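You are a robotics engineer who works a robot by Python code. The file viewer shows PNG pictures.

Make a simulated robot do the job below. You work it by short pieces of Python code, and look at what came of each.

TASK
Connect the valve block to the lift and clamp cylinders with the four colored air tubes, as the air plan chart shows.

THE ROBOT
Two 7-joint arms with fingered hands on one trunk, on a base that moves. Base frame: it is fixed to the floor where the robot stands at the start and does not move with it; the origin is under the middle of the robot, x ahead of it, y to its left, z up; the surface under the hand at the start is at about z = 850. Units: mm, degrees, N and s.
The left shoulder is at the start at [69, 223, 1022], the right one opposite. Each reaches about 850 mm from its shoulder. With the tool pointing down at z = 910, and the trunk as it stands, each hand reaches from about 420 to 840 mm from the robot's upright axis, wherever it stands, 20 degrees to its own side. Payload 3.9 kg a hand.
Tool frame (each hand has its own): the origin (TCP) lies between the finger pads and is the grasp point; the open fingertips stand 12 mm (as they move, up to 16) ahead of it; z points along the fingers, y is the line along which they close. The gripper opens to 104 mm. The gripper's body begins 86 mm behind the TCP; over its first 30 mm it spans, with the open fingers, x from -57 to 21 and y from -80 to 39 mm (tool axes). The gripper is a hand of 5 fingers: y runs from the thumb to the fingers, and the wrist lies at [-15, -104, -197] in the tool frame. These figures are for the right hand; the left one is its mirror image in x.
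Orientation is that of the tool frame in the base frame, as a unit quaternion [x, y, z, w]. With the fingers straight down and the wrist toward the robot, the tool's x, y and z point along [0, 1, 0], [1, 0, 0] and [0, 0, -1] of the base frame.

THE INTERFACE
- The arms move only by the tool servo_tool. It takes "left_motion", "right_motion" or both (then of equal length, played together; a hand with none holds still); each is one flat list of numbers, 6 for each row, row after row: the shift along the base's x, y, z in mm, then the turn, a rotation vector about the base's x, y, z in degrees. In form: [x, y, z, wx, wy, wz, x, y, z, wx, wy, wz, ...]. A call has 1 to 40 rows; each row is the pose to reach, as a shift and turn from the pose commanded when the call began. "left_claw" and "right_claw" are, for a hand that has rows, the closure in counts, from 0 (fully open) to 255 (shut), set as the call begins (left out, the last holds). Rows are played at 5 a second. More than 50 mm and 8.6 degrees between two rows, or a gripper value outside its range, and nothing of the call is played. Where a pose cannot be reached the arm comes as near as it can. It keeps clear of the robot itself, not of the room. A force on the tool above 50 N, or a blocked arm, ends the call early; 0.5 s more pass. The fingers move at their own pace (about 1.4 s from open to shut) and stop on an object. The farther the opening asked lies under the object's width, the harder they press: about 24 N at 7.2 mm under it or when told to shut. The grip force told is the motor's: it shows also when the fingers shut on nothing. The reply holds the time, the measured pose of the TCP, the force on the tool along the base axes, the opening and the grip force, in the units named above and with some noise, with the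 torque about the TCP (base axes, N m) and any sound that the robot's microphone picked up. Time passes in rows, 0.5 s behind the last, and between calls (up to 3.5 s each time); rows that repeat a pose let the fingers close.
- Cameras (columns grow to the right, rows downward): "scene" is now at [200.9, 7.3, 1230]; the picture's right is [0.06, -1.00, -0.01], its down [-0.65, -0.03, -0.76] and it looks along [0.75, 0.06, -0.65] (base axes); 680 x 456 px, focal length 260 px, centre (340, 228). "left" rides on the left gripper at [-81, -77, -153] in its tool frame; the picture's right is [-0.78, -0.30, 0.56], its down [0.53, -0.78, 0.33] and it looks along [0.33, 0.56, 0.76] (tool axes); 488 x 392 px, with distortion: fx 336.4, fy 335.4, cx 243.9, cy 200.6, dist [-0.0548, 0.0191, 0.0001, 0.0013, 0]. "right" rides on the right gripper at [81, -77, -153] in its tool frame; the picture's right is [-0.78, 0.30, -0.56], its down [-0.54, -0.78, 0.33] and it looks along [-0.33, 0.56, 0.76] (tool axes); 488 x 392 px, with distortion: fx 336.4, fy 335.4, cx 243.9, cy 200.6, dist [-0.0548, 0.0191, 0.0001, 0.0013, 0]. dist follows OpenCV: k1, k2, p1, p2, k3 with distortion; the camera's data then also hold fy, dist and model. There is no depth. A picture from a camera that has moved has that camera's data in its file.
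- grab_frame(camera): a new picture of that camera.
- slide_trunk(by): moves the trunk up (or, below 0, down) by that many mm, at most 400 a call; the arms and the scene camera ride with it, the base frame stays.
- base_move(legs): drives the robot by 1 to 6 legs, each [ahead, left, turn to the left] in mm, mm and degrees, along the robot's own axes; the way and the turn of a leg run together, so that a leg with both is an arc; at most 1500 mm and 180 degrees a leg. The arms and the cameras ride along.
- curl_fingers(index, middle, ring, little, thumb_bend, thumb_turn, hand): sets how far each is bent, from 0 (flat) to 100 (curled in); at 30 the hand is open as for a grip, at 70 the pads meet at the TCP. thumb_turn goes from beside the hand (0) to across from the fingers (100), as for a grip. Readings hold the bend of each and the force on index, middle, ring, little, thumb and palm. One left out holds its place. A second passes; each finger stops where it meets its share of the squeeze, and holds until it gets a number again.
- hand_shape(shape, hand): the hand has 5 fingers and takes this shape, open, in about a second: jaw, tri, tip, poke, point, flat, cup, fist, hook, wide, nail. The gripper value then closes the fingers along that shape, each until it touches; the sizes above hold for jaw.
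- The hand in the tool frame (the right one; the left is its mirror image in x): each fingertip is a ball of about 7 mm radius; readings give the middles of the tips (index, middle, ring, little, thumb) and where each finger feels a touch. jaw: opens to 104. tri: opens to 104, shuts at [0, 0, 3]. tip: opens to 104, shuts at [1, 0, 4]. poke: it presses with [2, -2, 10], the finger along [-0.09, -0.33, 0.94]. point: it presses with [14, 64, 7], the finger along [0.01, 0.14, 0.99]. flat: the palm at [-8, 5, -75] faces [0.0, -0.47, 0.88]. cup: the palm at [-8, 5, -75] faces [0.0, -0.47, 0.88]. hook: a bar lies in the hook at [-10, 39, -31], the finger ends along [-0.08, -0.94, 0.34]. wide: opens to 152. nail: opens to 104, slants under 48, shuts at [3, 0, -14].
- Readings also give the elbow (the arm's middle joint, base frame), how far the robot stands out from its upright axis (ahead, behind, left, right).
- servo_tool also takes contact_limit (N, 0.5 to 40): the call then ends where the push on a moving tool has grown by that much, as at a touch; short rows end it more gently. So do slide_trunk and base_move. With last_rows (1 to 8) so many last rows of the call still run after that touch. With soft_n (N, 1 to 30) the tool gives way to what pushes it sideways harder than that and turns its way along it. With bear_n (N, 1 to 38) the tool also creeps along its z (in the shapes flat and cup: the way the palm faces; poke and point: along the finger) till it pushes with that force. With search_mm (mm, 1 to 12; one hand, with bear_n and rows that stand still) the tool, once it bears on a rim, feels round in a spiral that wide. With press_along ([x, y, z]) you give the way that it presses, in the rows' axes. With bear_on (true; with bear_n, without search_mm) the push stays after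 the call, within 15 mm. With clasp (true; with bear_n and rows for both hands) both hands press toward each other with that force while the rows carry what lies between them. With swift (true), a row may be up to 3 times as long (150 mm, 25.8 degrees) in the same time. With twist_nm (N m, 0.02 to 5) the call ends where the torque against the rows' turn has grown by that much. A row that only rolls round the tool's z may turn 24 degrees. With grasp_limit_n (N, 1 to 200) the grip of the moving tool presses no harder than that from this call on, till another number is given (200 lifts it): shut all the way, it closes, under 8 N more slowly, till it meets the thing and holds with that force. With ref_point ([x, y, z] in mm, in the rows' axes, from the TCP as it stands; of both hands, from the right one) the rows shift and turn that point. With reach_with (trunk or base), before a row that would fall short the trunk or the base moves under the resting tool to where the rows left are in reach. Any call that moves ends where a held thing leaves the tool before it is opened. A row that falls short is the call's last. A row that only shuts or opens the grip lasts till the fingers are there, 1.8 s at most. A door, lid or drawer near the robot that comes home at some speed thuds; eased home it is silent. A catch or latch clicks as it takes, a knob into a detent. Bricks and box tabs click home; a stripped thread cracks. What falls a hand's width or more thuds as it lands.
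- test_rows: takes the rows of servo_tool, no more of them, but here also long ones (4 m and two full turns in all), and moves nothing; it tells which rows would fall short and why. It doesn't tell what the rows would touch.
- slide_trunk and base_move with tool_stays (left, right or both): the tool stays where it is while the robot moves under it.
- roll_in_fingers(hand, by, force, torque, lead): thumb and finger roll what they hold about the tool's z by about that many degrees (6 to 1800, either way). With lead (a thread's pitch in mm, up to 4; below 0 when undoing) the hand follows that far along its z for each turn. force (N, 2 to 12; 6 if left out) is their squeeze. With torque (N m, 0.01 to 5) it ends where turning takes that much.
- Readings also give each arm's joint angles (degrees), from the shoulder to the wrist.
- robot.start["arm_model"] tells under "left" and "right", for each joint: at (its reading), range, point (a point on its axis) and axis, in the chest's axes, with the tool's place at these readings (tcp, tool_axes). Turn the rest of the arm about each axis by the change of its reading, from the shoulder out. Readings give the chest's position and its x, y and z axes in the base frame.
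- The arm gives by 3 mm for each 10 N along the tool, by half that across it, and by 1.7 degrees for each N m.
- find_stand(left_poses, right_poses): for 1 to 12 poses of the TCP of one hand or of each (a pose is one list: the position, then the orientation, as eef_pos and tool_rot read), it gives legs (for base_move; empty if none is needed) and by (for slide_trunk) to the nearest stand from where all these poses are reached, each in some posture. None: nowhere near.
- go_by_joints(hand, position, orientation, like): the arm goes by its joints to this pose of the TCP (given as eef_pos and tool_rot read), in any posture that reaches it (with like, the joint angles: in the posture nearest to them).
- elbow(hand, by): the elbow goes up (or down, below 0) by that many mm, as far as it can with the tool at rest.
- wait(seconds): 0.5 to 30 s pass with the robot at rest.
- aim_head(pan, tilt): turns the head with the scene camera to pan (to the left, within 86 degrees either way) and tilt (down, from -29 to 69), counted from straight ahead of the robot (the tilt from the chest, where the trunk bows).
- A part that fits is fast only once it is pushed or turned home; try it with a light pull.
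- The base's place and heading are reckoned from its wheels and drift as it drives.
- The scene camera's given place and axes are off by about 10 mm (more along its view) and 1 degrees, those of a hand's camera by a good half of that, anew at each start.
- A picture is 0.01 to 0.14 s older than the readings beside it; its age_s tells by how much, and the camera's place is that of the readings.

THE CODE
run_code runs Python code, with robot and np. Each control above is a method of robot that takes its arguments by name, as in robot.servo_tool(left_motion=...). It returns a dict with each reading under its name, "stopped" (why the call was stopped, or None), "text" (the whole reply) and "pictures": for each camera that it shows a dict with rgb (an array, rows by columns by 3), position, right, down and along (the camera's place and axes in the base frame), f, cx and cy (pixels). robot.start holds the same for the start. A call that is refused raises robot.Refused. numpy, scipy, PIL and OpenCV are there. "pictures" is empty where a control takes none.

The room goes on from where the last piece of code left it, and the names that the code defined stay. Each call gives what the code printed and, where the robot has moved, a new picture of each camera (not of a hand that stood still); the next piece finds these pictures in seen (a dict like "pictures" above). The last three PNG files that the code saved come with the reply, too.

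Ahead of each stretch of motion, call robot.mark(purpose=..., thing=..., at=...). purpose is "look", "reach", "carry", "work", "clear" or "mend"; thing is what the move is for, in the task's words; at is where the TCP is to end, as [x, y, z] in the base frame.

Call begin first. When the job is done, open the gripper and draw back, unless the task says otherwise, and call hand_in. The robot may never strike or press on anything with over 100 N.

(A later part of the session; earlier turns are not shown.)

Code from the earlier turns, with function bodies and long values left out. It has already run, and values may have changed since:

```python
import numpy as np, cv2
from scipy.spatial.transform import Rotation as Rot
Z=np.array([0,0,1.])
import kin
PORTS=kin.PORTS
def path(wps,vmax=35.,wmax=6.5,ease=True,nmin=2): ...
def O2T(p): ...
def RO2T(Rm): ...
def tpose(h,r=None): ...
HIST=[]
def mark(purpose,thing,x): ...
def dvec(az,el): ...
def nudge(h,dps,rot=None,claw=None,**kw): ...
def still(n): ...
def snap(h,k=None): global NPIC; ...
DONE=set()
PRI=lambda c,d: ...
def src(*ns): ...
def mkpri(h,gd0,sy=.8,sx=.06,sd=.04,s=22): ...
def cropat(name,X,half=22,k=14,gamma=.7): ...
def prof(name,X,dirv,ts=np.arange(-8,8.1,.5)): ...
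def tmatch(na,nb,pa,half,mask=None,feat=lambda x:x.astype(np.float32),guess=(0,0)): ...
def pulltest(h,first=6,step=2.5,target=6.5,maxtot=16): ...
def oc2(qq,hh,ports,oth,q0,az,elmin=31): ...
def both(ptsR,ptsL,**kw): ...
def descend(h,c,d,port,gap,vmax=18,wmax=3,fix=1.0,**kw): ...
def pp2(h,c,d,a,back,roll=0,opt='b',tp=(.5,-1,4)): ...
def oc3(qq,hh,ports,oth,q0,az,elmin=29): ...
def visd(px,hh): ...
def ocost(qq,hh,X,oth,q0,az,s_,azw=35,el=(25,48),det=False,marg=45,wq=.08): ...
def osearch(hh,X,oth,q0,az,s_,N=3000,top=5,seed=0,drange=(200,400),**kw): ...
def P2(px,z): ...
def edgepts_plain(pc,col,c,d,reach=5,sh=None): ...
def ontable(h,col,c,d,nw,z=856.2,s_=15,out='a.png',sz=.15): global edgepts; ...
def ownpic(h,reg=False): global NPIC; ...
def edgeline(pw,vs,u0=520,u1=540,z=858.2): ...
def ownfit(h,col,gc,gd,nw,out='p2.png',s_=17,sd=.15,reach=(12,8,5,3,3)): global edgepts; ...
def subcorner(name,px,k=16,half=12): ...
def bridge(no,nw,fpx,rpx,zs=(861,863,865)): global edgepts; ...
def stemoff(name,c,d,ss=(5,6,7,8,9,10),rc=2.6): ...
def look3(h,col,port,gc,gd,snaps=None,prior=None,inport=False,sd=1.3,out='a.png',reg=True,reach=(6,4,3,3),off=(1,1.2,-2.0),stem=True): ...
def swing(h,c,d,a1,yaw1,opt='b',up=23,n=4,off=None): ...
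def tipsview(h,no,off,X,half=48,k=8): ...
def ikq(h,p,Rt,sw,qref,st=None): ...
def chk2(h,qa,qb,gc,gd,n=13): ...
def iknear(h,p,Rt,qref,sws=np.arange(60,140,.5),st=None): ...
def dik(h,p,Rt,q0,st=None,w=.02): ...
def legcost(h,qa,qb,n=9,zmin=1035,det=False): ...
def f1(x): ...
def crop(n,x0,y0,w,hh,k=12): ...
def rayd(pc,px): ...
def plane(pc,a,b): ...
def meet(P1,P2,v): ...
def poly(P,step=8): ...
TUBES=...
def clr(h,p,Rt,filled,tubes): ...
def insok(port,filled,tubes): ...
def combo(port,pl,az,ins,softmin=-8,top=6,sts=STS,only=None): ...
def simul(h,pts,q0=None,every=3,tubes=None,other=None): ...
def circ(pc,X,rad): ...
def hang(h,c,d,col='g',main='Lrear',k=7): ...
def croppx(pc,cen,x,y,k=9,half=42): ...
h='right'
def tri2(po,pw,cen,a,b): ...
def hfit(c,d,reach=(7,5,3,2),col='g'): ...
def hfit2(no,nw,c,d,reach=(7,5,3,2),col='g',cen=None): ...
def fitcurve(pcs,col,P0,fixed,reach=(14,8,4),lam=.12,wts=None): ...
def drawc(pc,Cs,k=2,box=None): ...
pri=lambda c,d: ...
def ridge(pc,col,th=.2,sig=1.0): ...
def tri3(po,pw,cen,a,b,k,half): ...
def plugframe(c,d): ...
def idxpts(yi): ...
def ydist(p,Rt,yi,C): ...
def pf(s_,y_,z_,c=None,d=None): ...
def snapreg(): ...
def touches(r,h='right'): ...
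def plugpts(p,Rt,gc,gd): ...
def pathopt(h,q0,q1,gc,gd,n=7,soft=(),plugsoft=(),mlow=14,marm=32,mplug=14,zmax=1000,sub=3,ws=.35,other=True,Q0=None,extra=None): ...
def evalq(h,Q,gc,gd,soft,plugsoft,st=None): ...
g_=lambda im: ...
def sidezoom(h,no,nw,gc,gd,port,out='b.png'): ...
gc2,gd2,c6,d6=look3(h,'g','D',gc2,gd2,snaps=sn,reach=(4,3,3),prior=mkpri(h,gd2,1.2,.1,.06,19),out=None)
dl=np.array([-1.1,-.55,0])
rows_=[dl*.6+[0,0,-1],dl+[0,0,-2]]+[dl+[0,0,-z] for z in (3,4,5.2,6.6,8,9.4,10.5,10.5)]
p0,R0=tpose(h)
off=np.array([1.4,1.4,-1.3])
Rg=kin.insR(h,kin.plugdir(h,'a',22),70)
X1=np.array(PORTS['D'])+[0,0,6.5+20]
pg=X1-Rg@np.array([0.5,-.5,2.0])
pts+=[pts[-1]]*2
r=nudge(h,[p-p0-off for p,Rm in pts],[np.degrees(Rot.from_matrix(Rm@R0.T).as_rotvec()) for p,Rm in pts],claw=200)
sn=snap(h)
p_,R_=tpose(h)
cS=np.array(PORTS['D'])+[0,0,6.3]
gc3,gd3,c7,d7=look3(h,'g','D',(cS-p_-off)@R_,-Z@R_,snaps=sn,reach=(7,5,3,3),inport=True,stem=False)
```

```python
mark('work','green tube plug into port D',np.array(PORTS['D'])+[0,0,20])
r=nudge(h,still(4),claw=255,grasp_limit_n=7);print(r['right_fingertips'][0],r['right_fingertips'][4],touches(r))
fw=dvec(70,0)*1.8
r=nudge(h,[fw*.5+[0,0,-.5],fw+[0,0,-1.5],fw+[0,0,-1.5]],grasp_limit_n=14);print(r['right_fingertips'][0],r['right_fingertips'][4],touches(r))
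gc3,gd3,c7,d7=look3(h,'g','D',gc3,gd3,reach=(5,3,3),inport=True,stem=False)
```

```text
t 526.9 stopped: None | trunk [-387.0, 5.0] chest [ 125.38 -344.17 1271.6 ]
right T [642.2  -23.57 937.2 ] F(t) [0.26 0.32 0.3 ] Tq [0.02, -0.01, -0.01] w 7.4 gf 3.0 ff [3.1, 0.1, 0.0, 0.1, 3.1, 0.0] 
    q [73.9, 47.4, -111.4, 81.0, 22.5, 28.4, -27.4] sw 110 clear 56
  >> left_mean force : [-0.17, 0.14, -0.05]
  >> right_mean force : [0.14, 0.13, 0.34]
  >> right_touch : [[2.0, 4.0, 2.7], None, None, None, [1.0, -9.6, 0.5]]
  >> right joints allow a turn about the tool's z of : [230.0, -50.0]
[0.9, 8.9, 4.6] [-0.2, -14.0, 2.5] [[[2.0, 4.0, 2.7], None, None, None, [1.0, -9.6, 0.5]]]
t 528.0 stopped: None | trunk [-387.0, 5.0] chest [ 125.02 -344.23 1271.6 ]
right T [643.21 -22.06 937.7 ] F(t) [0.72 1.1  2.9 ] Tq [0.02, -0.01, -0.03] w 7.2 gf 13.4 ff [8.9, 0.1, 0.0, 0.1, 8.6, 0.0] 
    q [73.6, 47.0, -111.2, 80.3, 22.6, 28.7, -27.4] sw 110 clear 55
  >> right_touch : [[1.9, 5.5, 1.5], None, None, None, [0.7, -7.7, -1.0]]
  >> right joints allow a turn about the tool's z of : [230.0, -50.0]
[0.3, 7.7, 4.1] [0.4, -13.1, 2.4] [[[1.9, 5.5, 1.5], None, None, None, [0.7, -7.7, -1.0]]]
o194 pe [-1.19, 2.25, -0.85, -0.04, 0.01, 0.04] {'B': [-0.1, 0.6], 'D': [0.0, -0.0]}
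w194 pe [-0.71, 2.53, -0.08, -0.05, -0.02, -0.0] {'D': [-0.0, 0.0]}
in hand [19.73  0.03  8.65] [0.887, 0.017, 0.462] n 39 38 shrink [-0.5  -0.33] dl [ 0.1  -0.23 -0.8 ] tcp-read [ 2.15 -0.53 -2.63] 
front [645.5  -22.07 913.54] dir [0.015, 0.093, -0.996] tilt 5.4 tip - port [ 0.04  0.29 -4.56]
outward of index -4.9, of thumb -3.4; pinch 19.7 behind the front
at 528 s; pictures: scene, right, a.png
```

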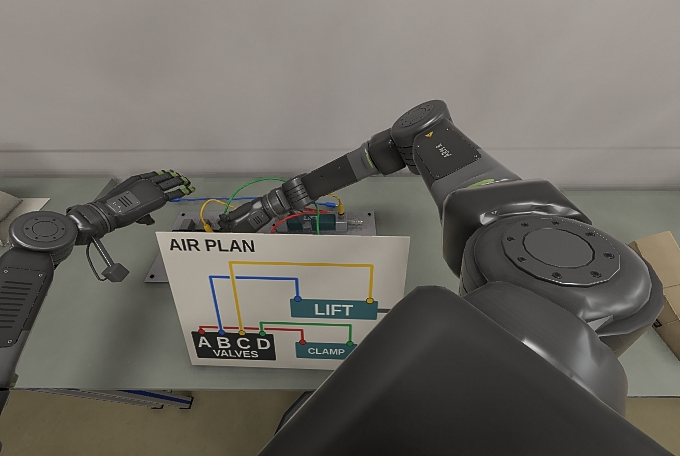

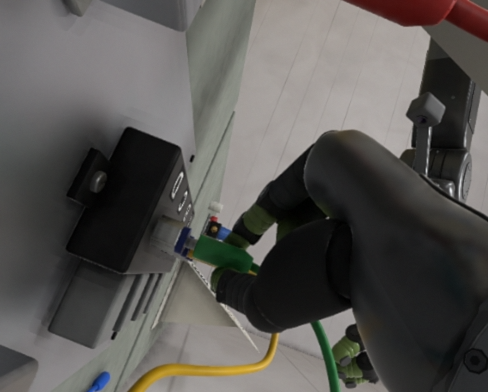

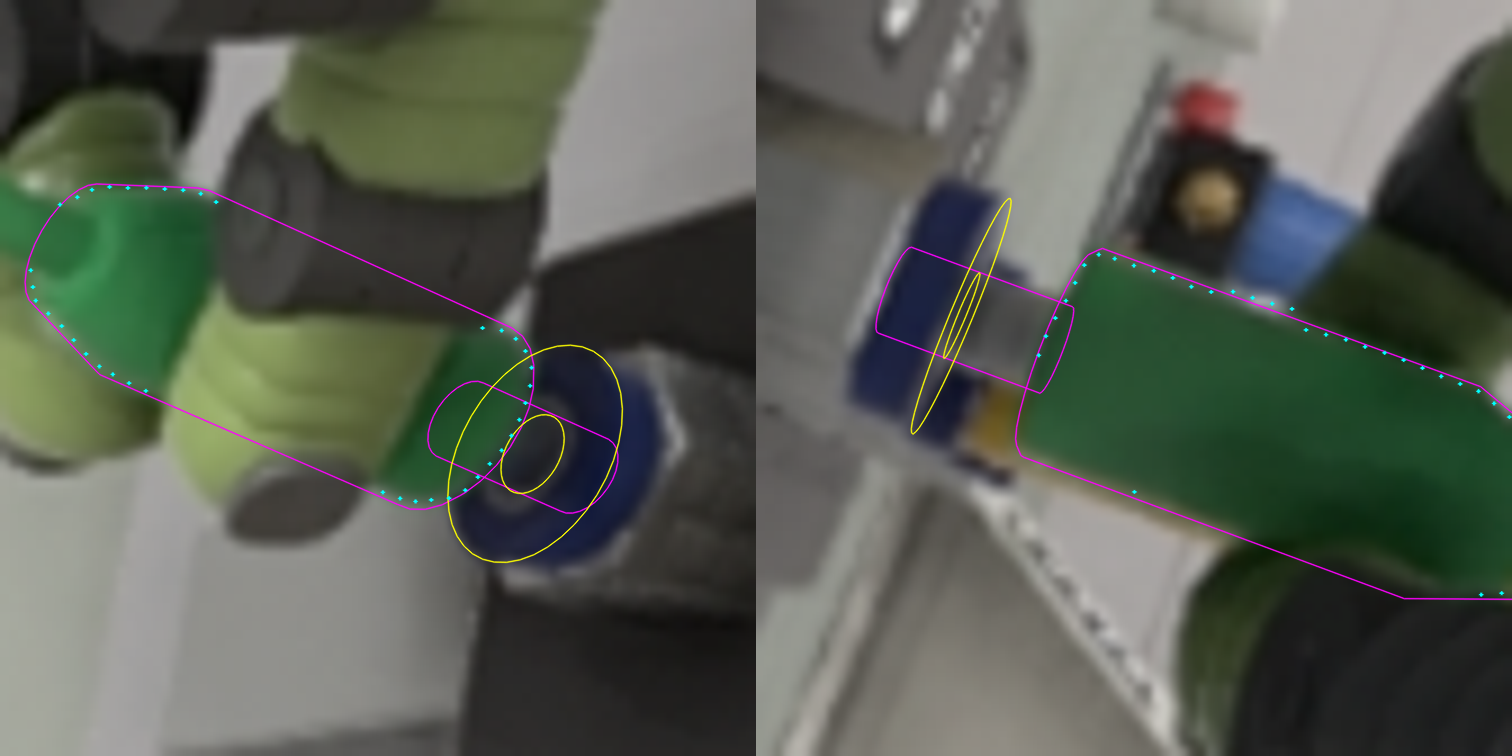

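```python
bk=-dvec(70,0)*4.0+[0,0,1.5]
mark('mend','green tube plug in port D',tpose(h)[0]+bk)
r=nudge(h,still(2)+[bk*.4,bk*.8,bk,bk,bk],claw=208);print(touches(r))
gc3,gd3,c7,d7=look3(h,'g','D',gc3+[0,0,4],gd3,reach=(6,4,3,3),inport=True,stem=False)
```

```text
t 530.4 stopped: None | trunk [-387.0, 5.0] chest [ 125.43 -344.3  1271.6 ]
right T [641.42 -26.52 935.7 ] F(t) [ 0.87 -0.5   0.8 ] Tq [-0.04, -0.01, 0.01] w 21.2 gf 0.2 ff [0.0, 0.0, 0.0, 0.1, 0.0, 0.0] 
    q [73.6, 47.6, -111.2, 81.3, 22.4, 28.3, -27.6] sw 110 clear 56
  >> left_mean force : [-0.01, 0.11, 0.17]
  >> right_mean force : [0.18, -0.23, 0.21]
  >> right joints allow a turn about the tool's z of : [230.0, -50.0]
[]
o195 pe [-1.21, 2.25, -0.74, -0.04, 0.01, 0.03] {'B': [-0.1, 0.6], 'D': [0.0, -0.0]}
w195 pe [0.22, 1.51, -0.03, -0.04, 0.01, -0.01] {'D': [0.0, 0.0]}
in hand [18.31  0.15 12.68] [0.889, 0.041, 0.456] n 36 49 shrink [-0.46 -0.59] dl [ 0.21  0.21 -0.91] tcp-read [ 2.78 -0.09 -0.57] 
front [645.7  -22.06 913.38] dir [-0.01, 0.093, -0.996] tilt 5.4 tip - port [-0.03  0.31 -4.72]
outward of index -0.3, of thumb 0.8; pinch 20.6 behind the front
at 530 s; pictures: scene, right, a.png
```

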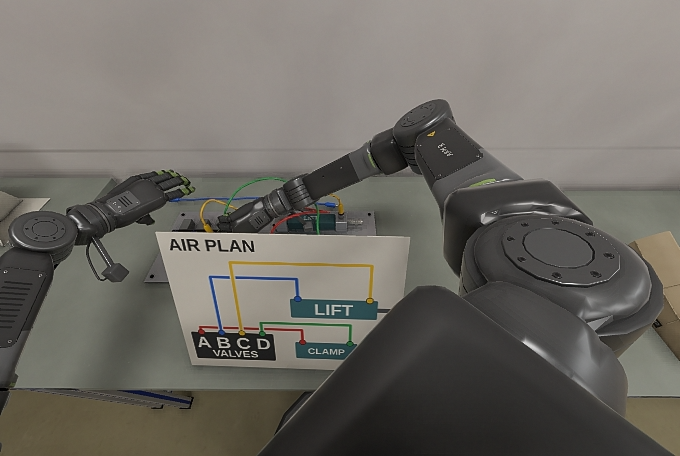

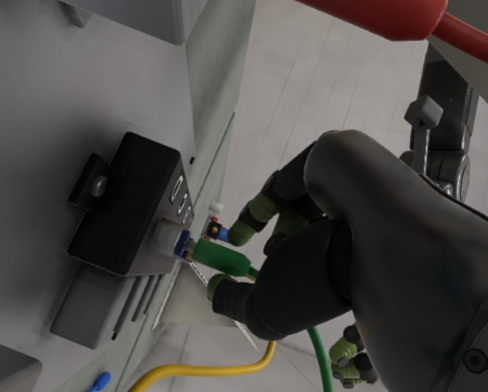

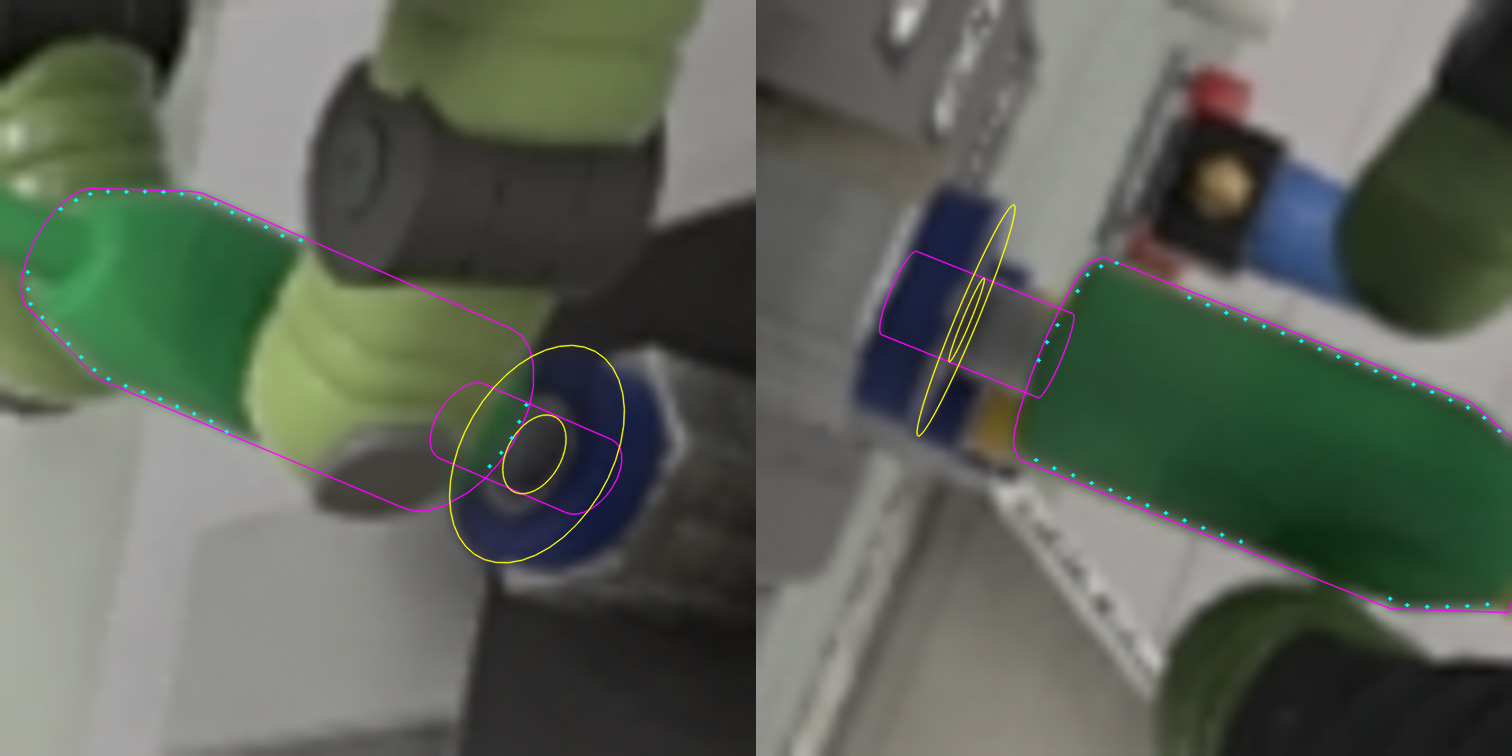

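```python
mark('work','green tube plug into port D',np.array(PORTS['D'])+[0,0,20])
r=nudge(h,still(4),claw=255,grasp_limit_n=12);print(r['right_fingertips'][0],r['right_fingertips'][4],touches(r))
fw=dvec(76,0)*2.8
r=nudge(h,[fw*.35,fw*.7,fw,fw]);print(r['right_fingertips'][0],r['right_fingertips'][4],touches(r))
gc3,gd3,c7,d7=look3(h,'g','D',gc3,gd3,reach=(5,3,3),inport=True,stem=False)
```

```text
t 532.3 stopped: None | trunk [-387.0, 5.0] chest [ 125.38 -344.17 1271.6 ]
right T [641.5  -26.33 935.9 ] F(t) [0.77 0.97 0.3 ] Tq [0.02, 0.0, 0.0] w 11.4 gf 12.2 ff [10.3, 0.0, 0.0, 0.0, 10.2, 0.0] 
    q [73.6, 47.6, -111.2, 81.3, 22.4, 28.3, -27.6] sw 110 clear 56
  >> left_mean force : [0.07, -0.09, 0.01]
  >> right_mean force : [-0.02, 0.29, 0.31]
  >> right_touch : [[2.1, 4.9, 3.2], None, None, None, [-0.1, -8.8, 1.9]]
  >> right joints allow a turn about the tool's z of : [230.0, -50.0]
[-0.1, 9.1, 4.0] [0.1, -13.5, 2.2] [[[2.1, 4.9, 3.2], None, None, None, [-0.1, -8.8, 1.9]]]
t 533.3 stopped: None | trunk [-387.0, 5.0] chest [ 125.52 -344.34 1271.6 ]
right T [642.26 -23.93 936.4 ] F(t) [-0.41  0.07  0.4 ] Tq [-0.02, -0.03, 0.01] w 11.4 gf 11.9 ff [10.3, 0.0, 0.0, 0.0, 10.4, 0.0] 
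    q [73.8, 47.1, -111.3, 80.8, 22.4, 28.3, -27.1] sw 110 clear 55
  >> right_touch : [[1.8, 5.2, 3.0], None, None, None, [-0.4, -8.5, 1.4]]
  >> right joints allow a turn about the tool's z of : [230.0, -50.0]
[1.6, 8.8, 4.1] [0.1, -13.5, 2.2] [[[1.8, 5.2, 3.0], None, None, None, [-0.4, -8.5, 1.4]]]
o196 pe [-1.2, 2.33, -0.78, -0.04, 0.01, 0.04] {'B': [-0.1, 0.6], 'D': [0.0, -0.0]}
w196 pe [0.91, 1.8, -0.0, -0.04, 0.03, -0.01] {'D': [0.0, 0.0]}
in hand [19.25 -0.01 10.96] [0.923, 0.012, 0.385] n 41 40 shrink [-0.47 -0.45] dl [ 0.01 -0.3  -0.74] tcp-read [ 2.54 -0.1  -0.76] 
front [645.72 -21.37 913.67] dir [-0.011, 0.01, -1.0] tilt 0.9 tip - port [-0.02  0.08 -4.48]
outward of index -0.5, of thumb 0.7; pinch 20.0 behind the front
at 533 s; pictures: scene, right, a.png
```

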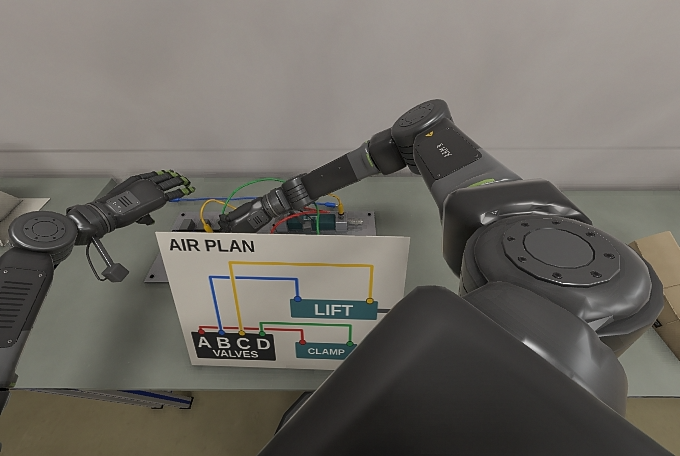

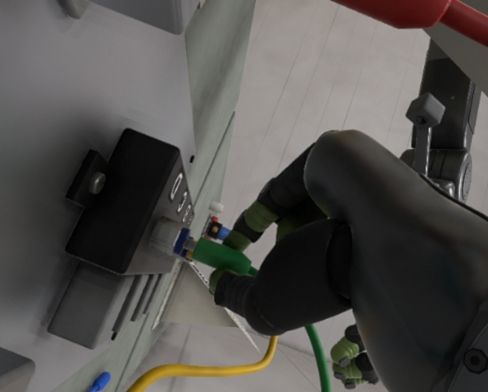

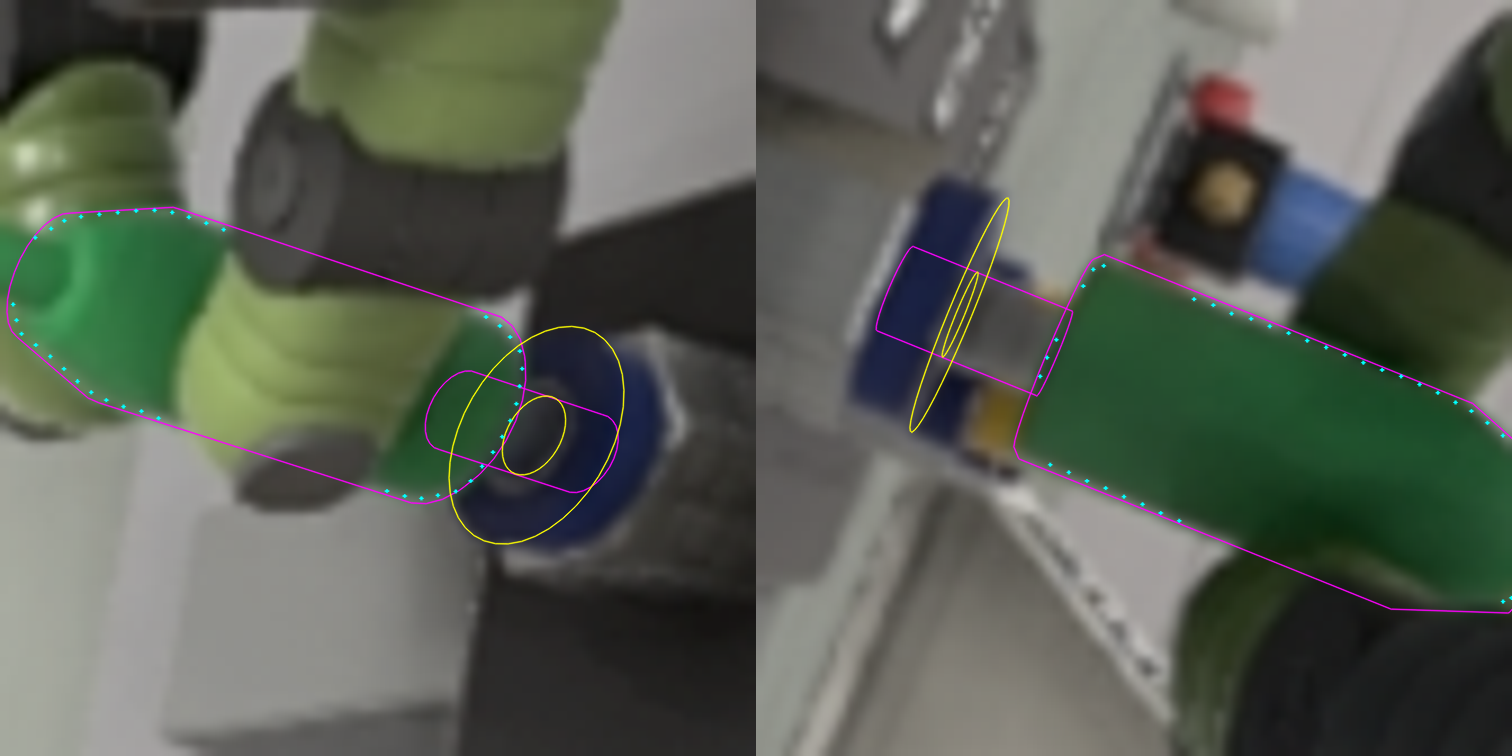

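```python
for r_ in HIST:
    if 407<r_['time_s']<425: print(r_['time_s'],O2T(r_['right_eef_pos']),RO2T(np.eye(3))@r_['right_ft_force'],r_.get('heard'),str(r_['stopped'])[:30])
r=nudge(h,[[0,0,0]]+[[0,0,-z] for z in (2,4.5,7,9.5,11.5,13,13)],grasp_limit_n=200);print(r['right_fingertips'][0],r['right_fingertips'][4],touches(r),r.get('heard'))
gc3,gd3,c7,d7=look3(h,'g','D',gc3,gd3,reach=(6,4,3,3),inport=True,stem=False)
```

```text
408.1 [646.78  22.94 993.  ] [ 0.53 -1.01 -0.2 ] None None
410.1 [645.03  23.18 945.1 ] [0.1  0.94 0.3 ] None None
412.7 [643.43  22.8  936.3 ] [-0.14  0.17  0.3 ] None stopped in row 10 (right hand)
414.9 [643.42  25.22 932.7 ] [-0.1   0.26  1.5 ] None stopped in row 7 (right hand):
416.2 [644.05  24.17 928.9 ] [ 0.81 -1.13 15.8 ] None None
417.6 [644.86  21.83 921.7 ] [-1.43 -2.21 17.9 ] snap None
418.7 [644.3   23.51 923.3 ] [-0.63 -0.92  4.7 ] None None
419.3 [644.17  23.23 923.6 ] [ 0.63 -0.06  2.3 ] None None
419.9 [644.75  22.32 924.1 ] [-0.99  1.21 -1.7 ] None None
420.8 [644.88  22.37 924.6 ] [-1.19  0.53 -4.9 ] None None
421.3 [643.2   20.82 925.3 ] [-2.89  0.64 -8.8 ] None None
422.0 [644.34  22.39 923.7 ] [-3.45 -2.07 -4.9 ] None None
t 535.2 stopped: None | trunk [-387.0, 5.0] chest [ 125.14 -343.96 1272.6 ]
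right T [641.3 -22.4 932.1] F(t) [-2.26 -1.61 13.7 ] Tq [0.02, 0.05, 0.01] w 9.0 gf 23.6 ff [20.8, 0.1, 0.0, 0.0, 19.4, 0.0] 
    q [72.2, 46.3, -110.2, 79.1, 22.5, 29.5, -28.1] sw 110 clear 52
  >> right_touch : [[1.6, 5.0, 2.7], None, None, None, [-2.0, -7.5, -0.3]]
  >> right joints allow a turn about the tool's z of : [230.0, -60.0]
[0.9, 8.5, 4.4] [-2.6, -11.5, 1.8] [[[1.6, 5.0, 2.7], None, None, None, [-2.0, -7.5, -0.3]]] None
o197 pe [-0.91, 1.24, -0.55, -0.07, -0.01, -0.04] {'B': [0.2, 0.5], 'D': [-0.0, -0.0]}
w197 no ports
in hand [17.07 -1.24  7.41] [0.932, -0.074, 0.355] n 37 35 shrink [-0.33 -0.24] dl [ 2.85 -0.54 -1.88] tcp-read [ 2.74  1.1  -2.05] 
front [645.27 -21.12 911.44] dir [0.058, -0.036, -0.998] tilt 3.9 tip - port [ 0.3  -0.17 -6.68]
outward of index -2.9, of thumb -1.7; pinch 18.2 behind the front
at 535 s; pictures: scene, right, a.png
```

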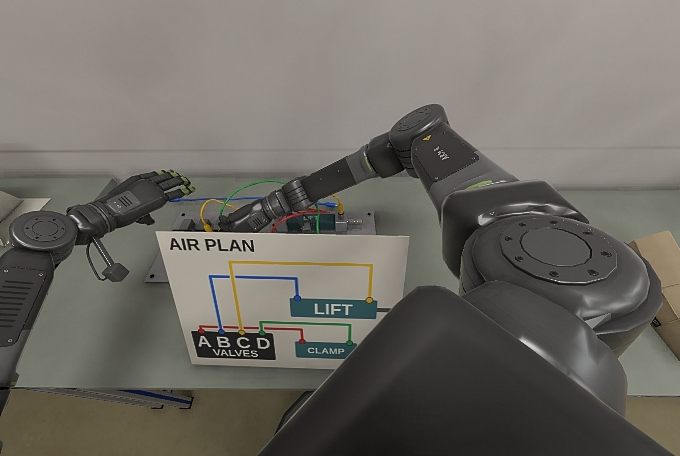

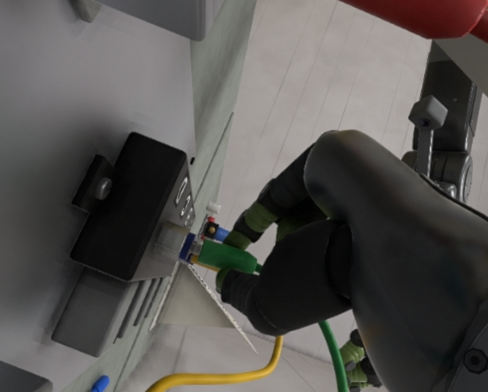

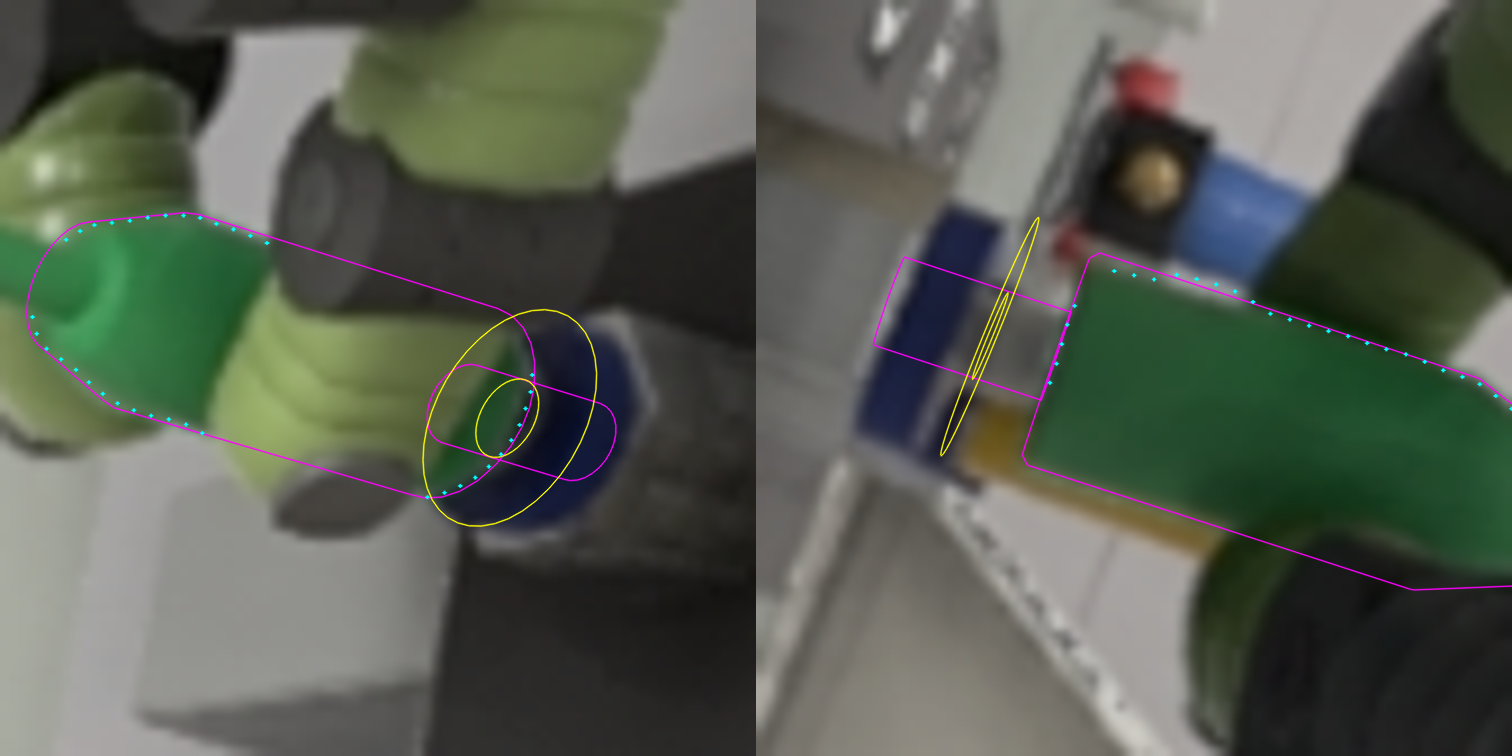

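```python
dl=np.array([1.3,-.6,0])
r=nudge(h,[dl*.5+[0,0,-1.5],dl+[0,0,-3.5]]+[dl+[0,0,-z] for z in (5.5,7.5,9.5,11,11)],contact_limit=12);print(r['right_fingertips'][0],r['right_fingertips'][4],touches(r),r.get('heard'))
gc3,gd3,c7,d7=look3(h,'g','D',gc3,gd3,reach=(7,4,3,3),inport=True,stem=False)
```

```text
t 537.0 stopped: None | trunk [-387.0, 5.0] chest [ 125.23 -343.77 1272.6 ]
right T [642.36 -21.02 922.  ] F(t) [ 0.2   1.66 16.3 ] Tq [0.0, 0.17, 0.01] w 8.2 gf 24.3 ff [21.5, 0.0, 0.0, 0.1, 20.2, 0.0] 
    q [70.6, 45.6, -109.5, 77.1, 22.6, 30.8, -28.8] sw 110 clear 47
  >> right_touch : [[0.8, 6.9, 3.4], None, None, None, [-4.5, -5.8, -0.3]]
  >> right joints allow a turn about the tool's z of : [230.0, -60.0]
  >> heard : snap
[0.6, 10.2, 4.4] [-4.8, -10.8, 1.7] [[[0.8, 6.9, 3.4], None, None, None, [-4.5, -5.8, -0.3]]] snap
o198 pe [-0.43, 1.74, -0.04, -0.04, -0.01, 0.03] {'B': [-0.0, 0.1]}
!! main port not found in o198
w198 no ports
in hand [13.59  0.76  5.7 ] [0.94, -0.05, 0.339] n 32 46 shrink [-0.38 -0.26] dl [ 2.84  0.59 -0.85] tcp-read [ 3.98 -0.87 -1.09] 
front [645.61 -21.26 906.18] dir [0.028, -0.04, -0.999] tilt 2.8 tip - port [  0.3   -0.37 -11.96]
outward of index -3.2, of thumb -2.5; pinch 15.6 behind the front
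at 537 s; pictures: scene, right, a.png
```

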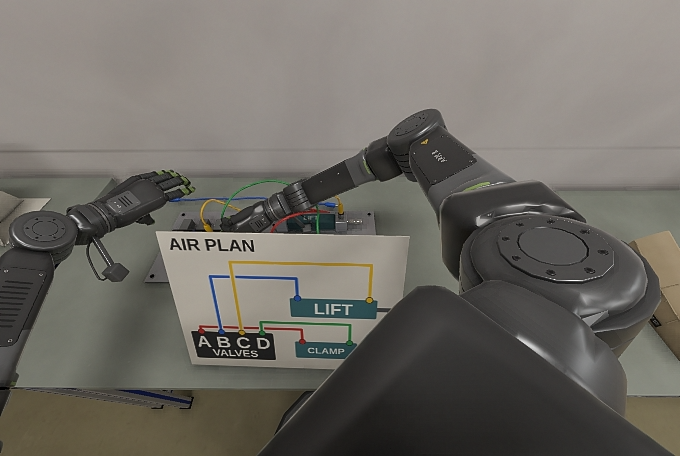

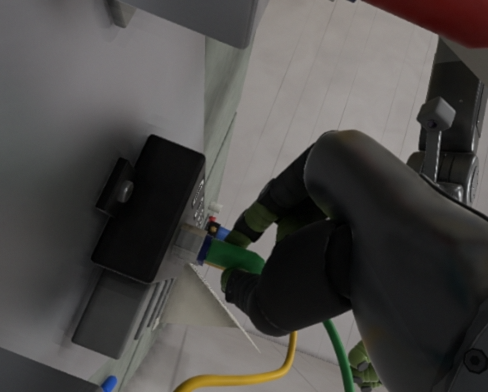

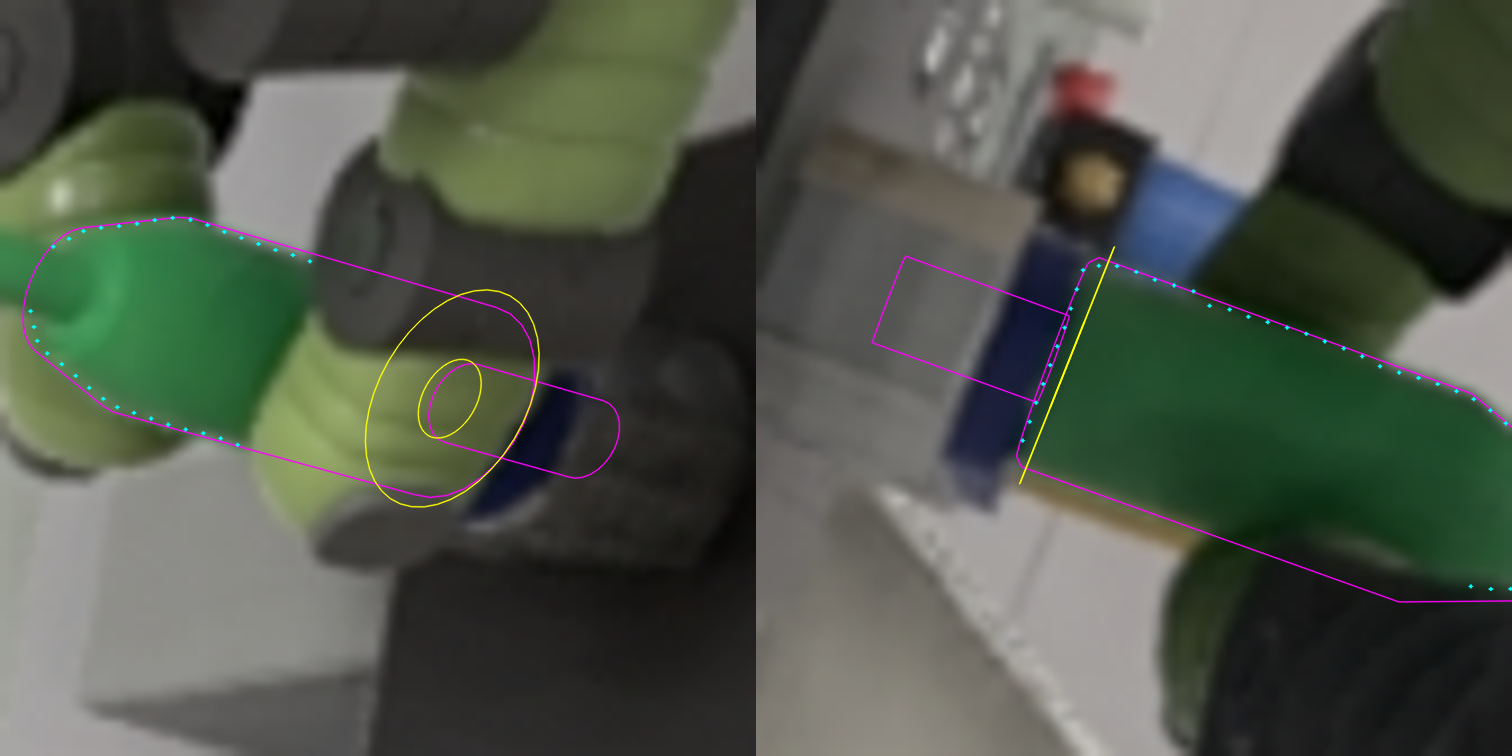

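```python
r=nudge(h,[[0,0,z] for z in (3.5,7,10,10)]);r=pulltest(h,first=3,step=1.5,target=6.0)
gc3,gd3,c7,d7=look3(h,'g','D',gc3+[2,0,1],gd3,reach=(7,4,3,3),inport=True,stem=False)
```

```text
t 537.9 stopped: None | trunk [-387.0, 5.0] chest [ 126.05 -344.14 1272.1 ]
right T [643.81 -21.45 924.8 ] F(t) [-0.79  2.88  3.4 ] Tq [0.01, 0.06, -0.01] w 7.6 gf 23.9 ff [21.6, 0.0, 0.0, 0.1, 19.9, 0.1] 
    q [71.4, 46.1, -109.9, 78.4, 22.1, 29.7, -28.0] sw 110 clear 49
  >> right_touch : [[1.0, 5.6, 1.7], None, None, None, [-2.2, -6.5, 0.2]]
  >> right joints allow a turn about the tool's z of : [230.0, -60.0]
up 3 rose 1.8 F [ 0.52  2.62 -0.6 ] [-0.6, 2.6, -0.6] None [1.0, 8.3, 3.9] [-2.0, -11.9, 2.1]
up 4.5 rose 2.2 F [-0.13  3.13  0.5 ] [-1.4, 2.8, 0.5] None [1.0, 8.3, 3.9] [-2.0, -11.9, 2.1]
up 6.0 rose 2.7 F [0.92 3.75 0.1 ] [-0.7, 3.8, 0.1] None [1.0, 8.3, 3.9] [-1.6, -12.1, 2.1]
up 7.5 rose 3.0 F [ 0.57  3.47 -2.6 ] [-0.9, 3.4, -2.6] None [1.0, 8.3, 3.9] [-1.6, -12.1, 2.1]
up 9.0 rose 2.7 F [ 1.14  4.97 -2.8 ] [-1.0, 5.0, -2.8] None [1.0, 8.3, 3.9] [0.1, -11.4, 2.1]
up 10.5 rose 3.2 F [ 1.75  6.56 -3.  ] [-1.1, 6.7, -3.0] None [1.0, 8.3, 3.9] [-0.9, -11.6, 1.7]
up 12.0 rose 6.0 F [-0.03  7.25 -4.8 ] [-3.0, 6.6, -4.8] None [2.0, 7.9, 3.6] [0.1, -9.5, 2.1]
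up 13.5 rose 7.2 F [ 1.65  6.83 -5.3 ] [-1.3, 6.9, -5.3] None [1.7, 7.5, 2.5] [0.2, -9.9, 0.3]
up 15.0 rose 12.3 F [ 2.78 10.81 -0.3 ] [-1.9, 11.0, -0.3] None [2.3, 2.9, 1.9] [-5.4, -6.0, -0.9]
up 16.5 rose 12.8 F [ 2.3  11.69  0.1 ] [-2.7, 11.6, 0.1] None [1.5, 2.6, 2.1] [-3.7, -4.6, 0.0]
o199 pe [-1.02, 2.62, -0.44, -0.05, -0.0, 0.03] {'B': [-0.1, 0.4], 'D': [0.0, -0.0]}
w199 no ports
in hand [13.38  1.63  1.49] [0.941, 0.048, 0.335] n 2 14 shrink [-0.2  -0.19] dl [ 4.42 -0.27 -0.29] tcp-read [ 5.9   1.99 -1.64] 
front [646.7  -20.86 923.02] dir [-0.063, -0.027, -0.998] tilt 3.9 tip - port [0.4  0.17 4.9 ]
outward of index -4.6, of thumb -4.3; pinch 13.9 behind the front
at 544 s; pictures: scene, right, a.png
```

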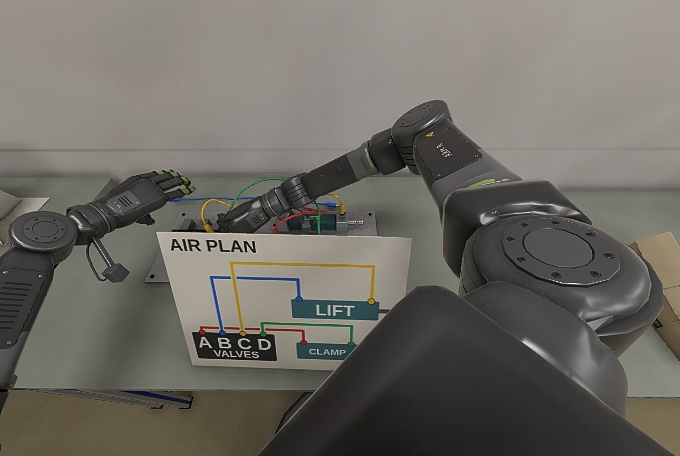

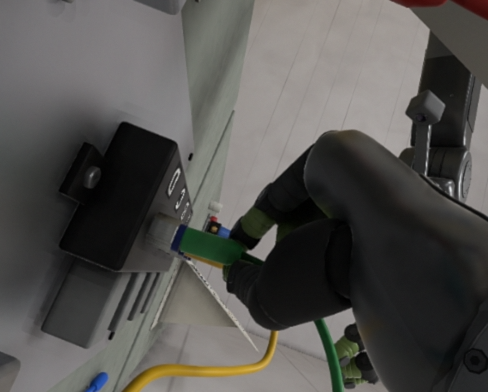

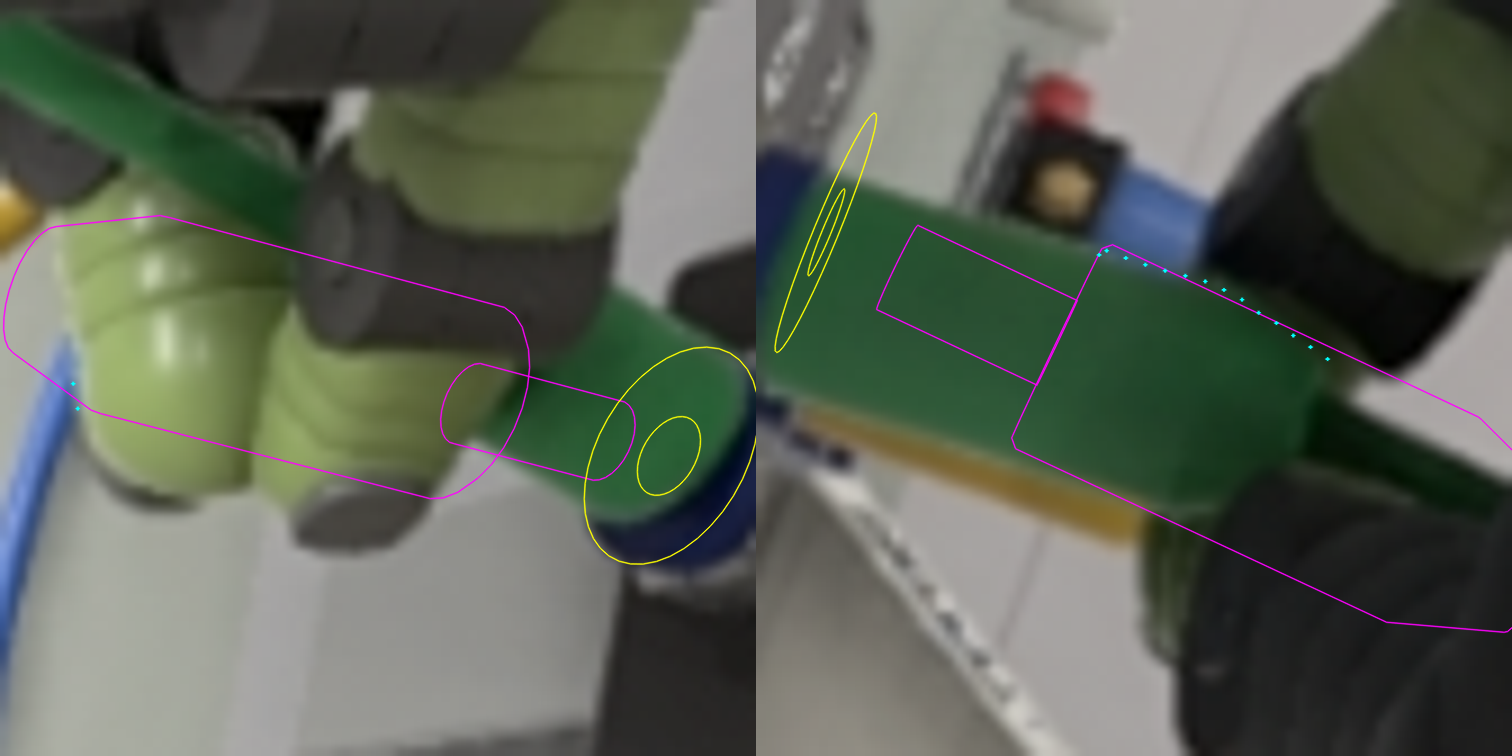

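```python
mark('clear','green tube plug in port D',tpose(h)[0])
r=nudge(h,still(5),claw=185);print(touches(r),r.get('heard'))
p_,R_=tpose(h);cS=np.array(PORTS['D'])+[0,0,-1.]
sn=snap(h);gc3,gd3,c7,d7=look3(h,'g','D',(cS-p_-[2.5,0,-1])@R_,-Z@R_,snaps=sn,reach=(7,4,3,3),inport=True,stem=False)
```

```text
t 547.4 stopped: None | trunk [-387.0, 5.0] chest [ 126.63 -343.09 1271.1 ]
right T [645.33 -14.9  938.2 ] F(t) [ 1.24 -0.89  0.1 ] Tq [0.0, 0.03, 0.01] w 27.2 gf 0.1 ff [0.1, 0.0, 0.1, 0.0, 0.1, 0.0] 
    q [73.6, 45.9, -110.5, 79.4, 21.3, 28.3, -25.8] sw 110 clear 52
  >> left_mean force : [-0.06, 0.06, 0.0]
  >> right_mean force : [-0.36, 0.78, 0.4]
  >> right joints allow a turn about the tool's z of : [230.0, -60.0]
[] None
o200 pe [-0.13, 1.96, -0.28, -0.05, 0.01, 0.01] {'B': [0.0, 0.2], 'D': [-0.0, -0.0]}
w200 no ports
in hand [29.52 -1.97  4.97] [0.905, -0.007, 0.424] n 24 48 shrink [-0.36 -0.27] dl [ 2.69 -0.08  0.  ] tcp-read [ 0.66  0.31 -1.04] 
front [645.57 -21.44 907.95] dir [0.023, 0.045, -0.999] tilt 2.9 tip - port [  0.2    0.39 -10.18]
outward of index -11.9, of thumb -10.0; pinch 27.3 behind the front
at 547 s; pictures: scene, right, a.png
```

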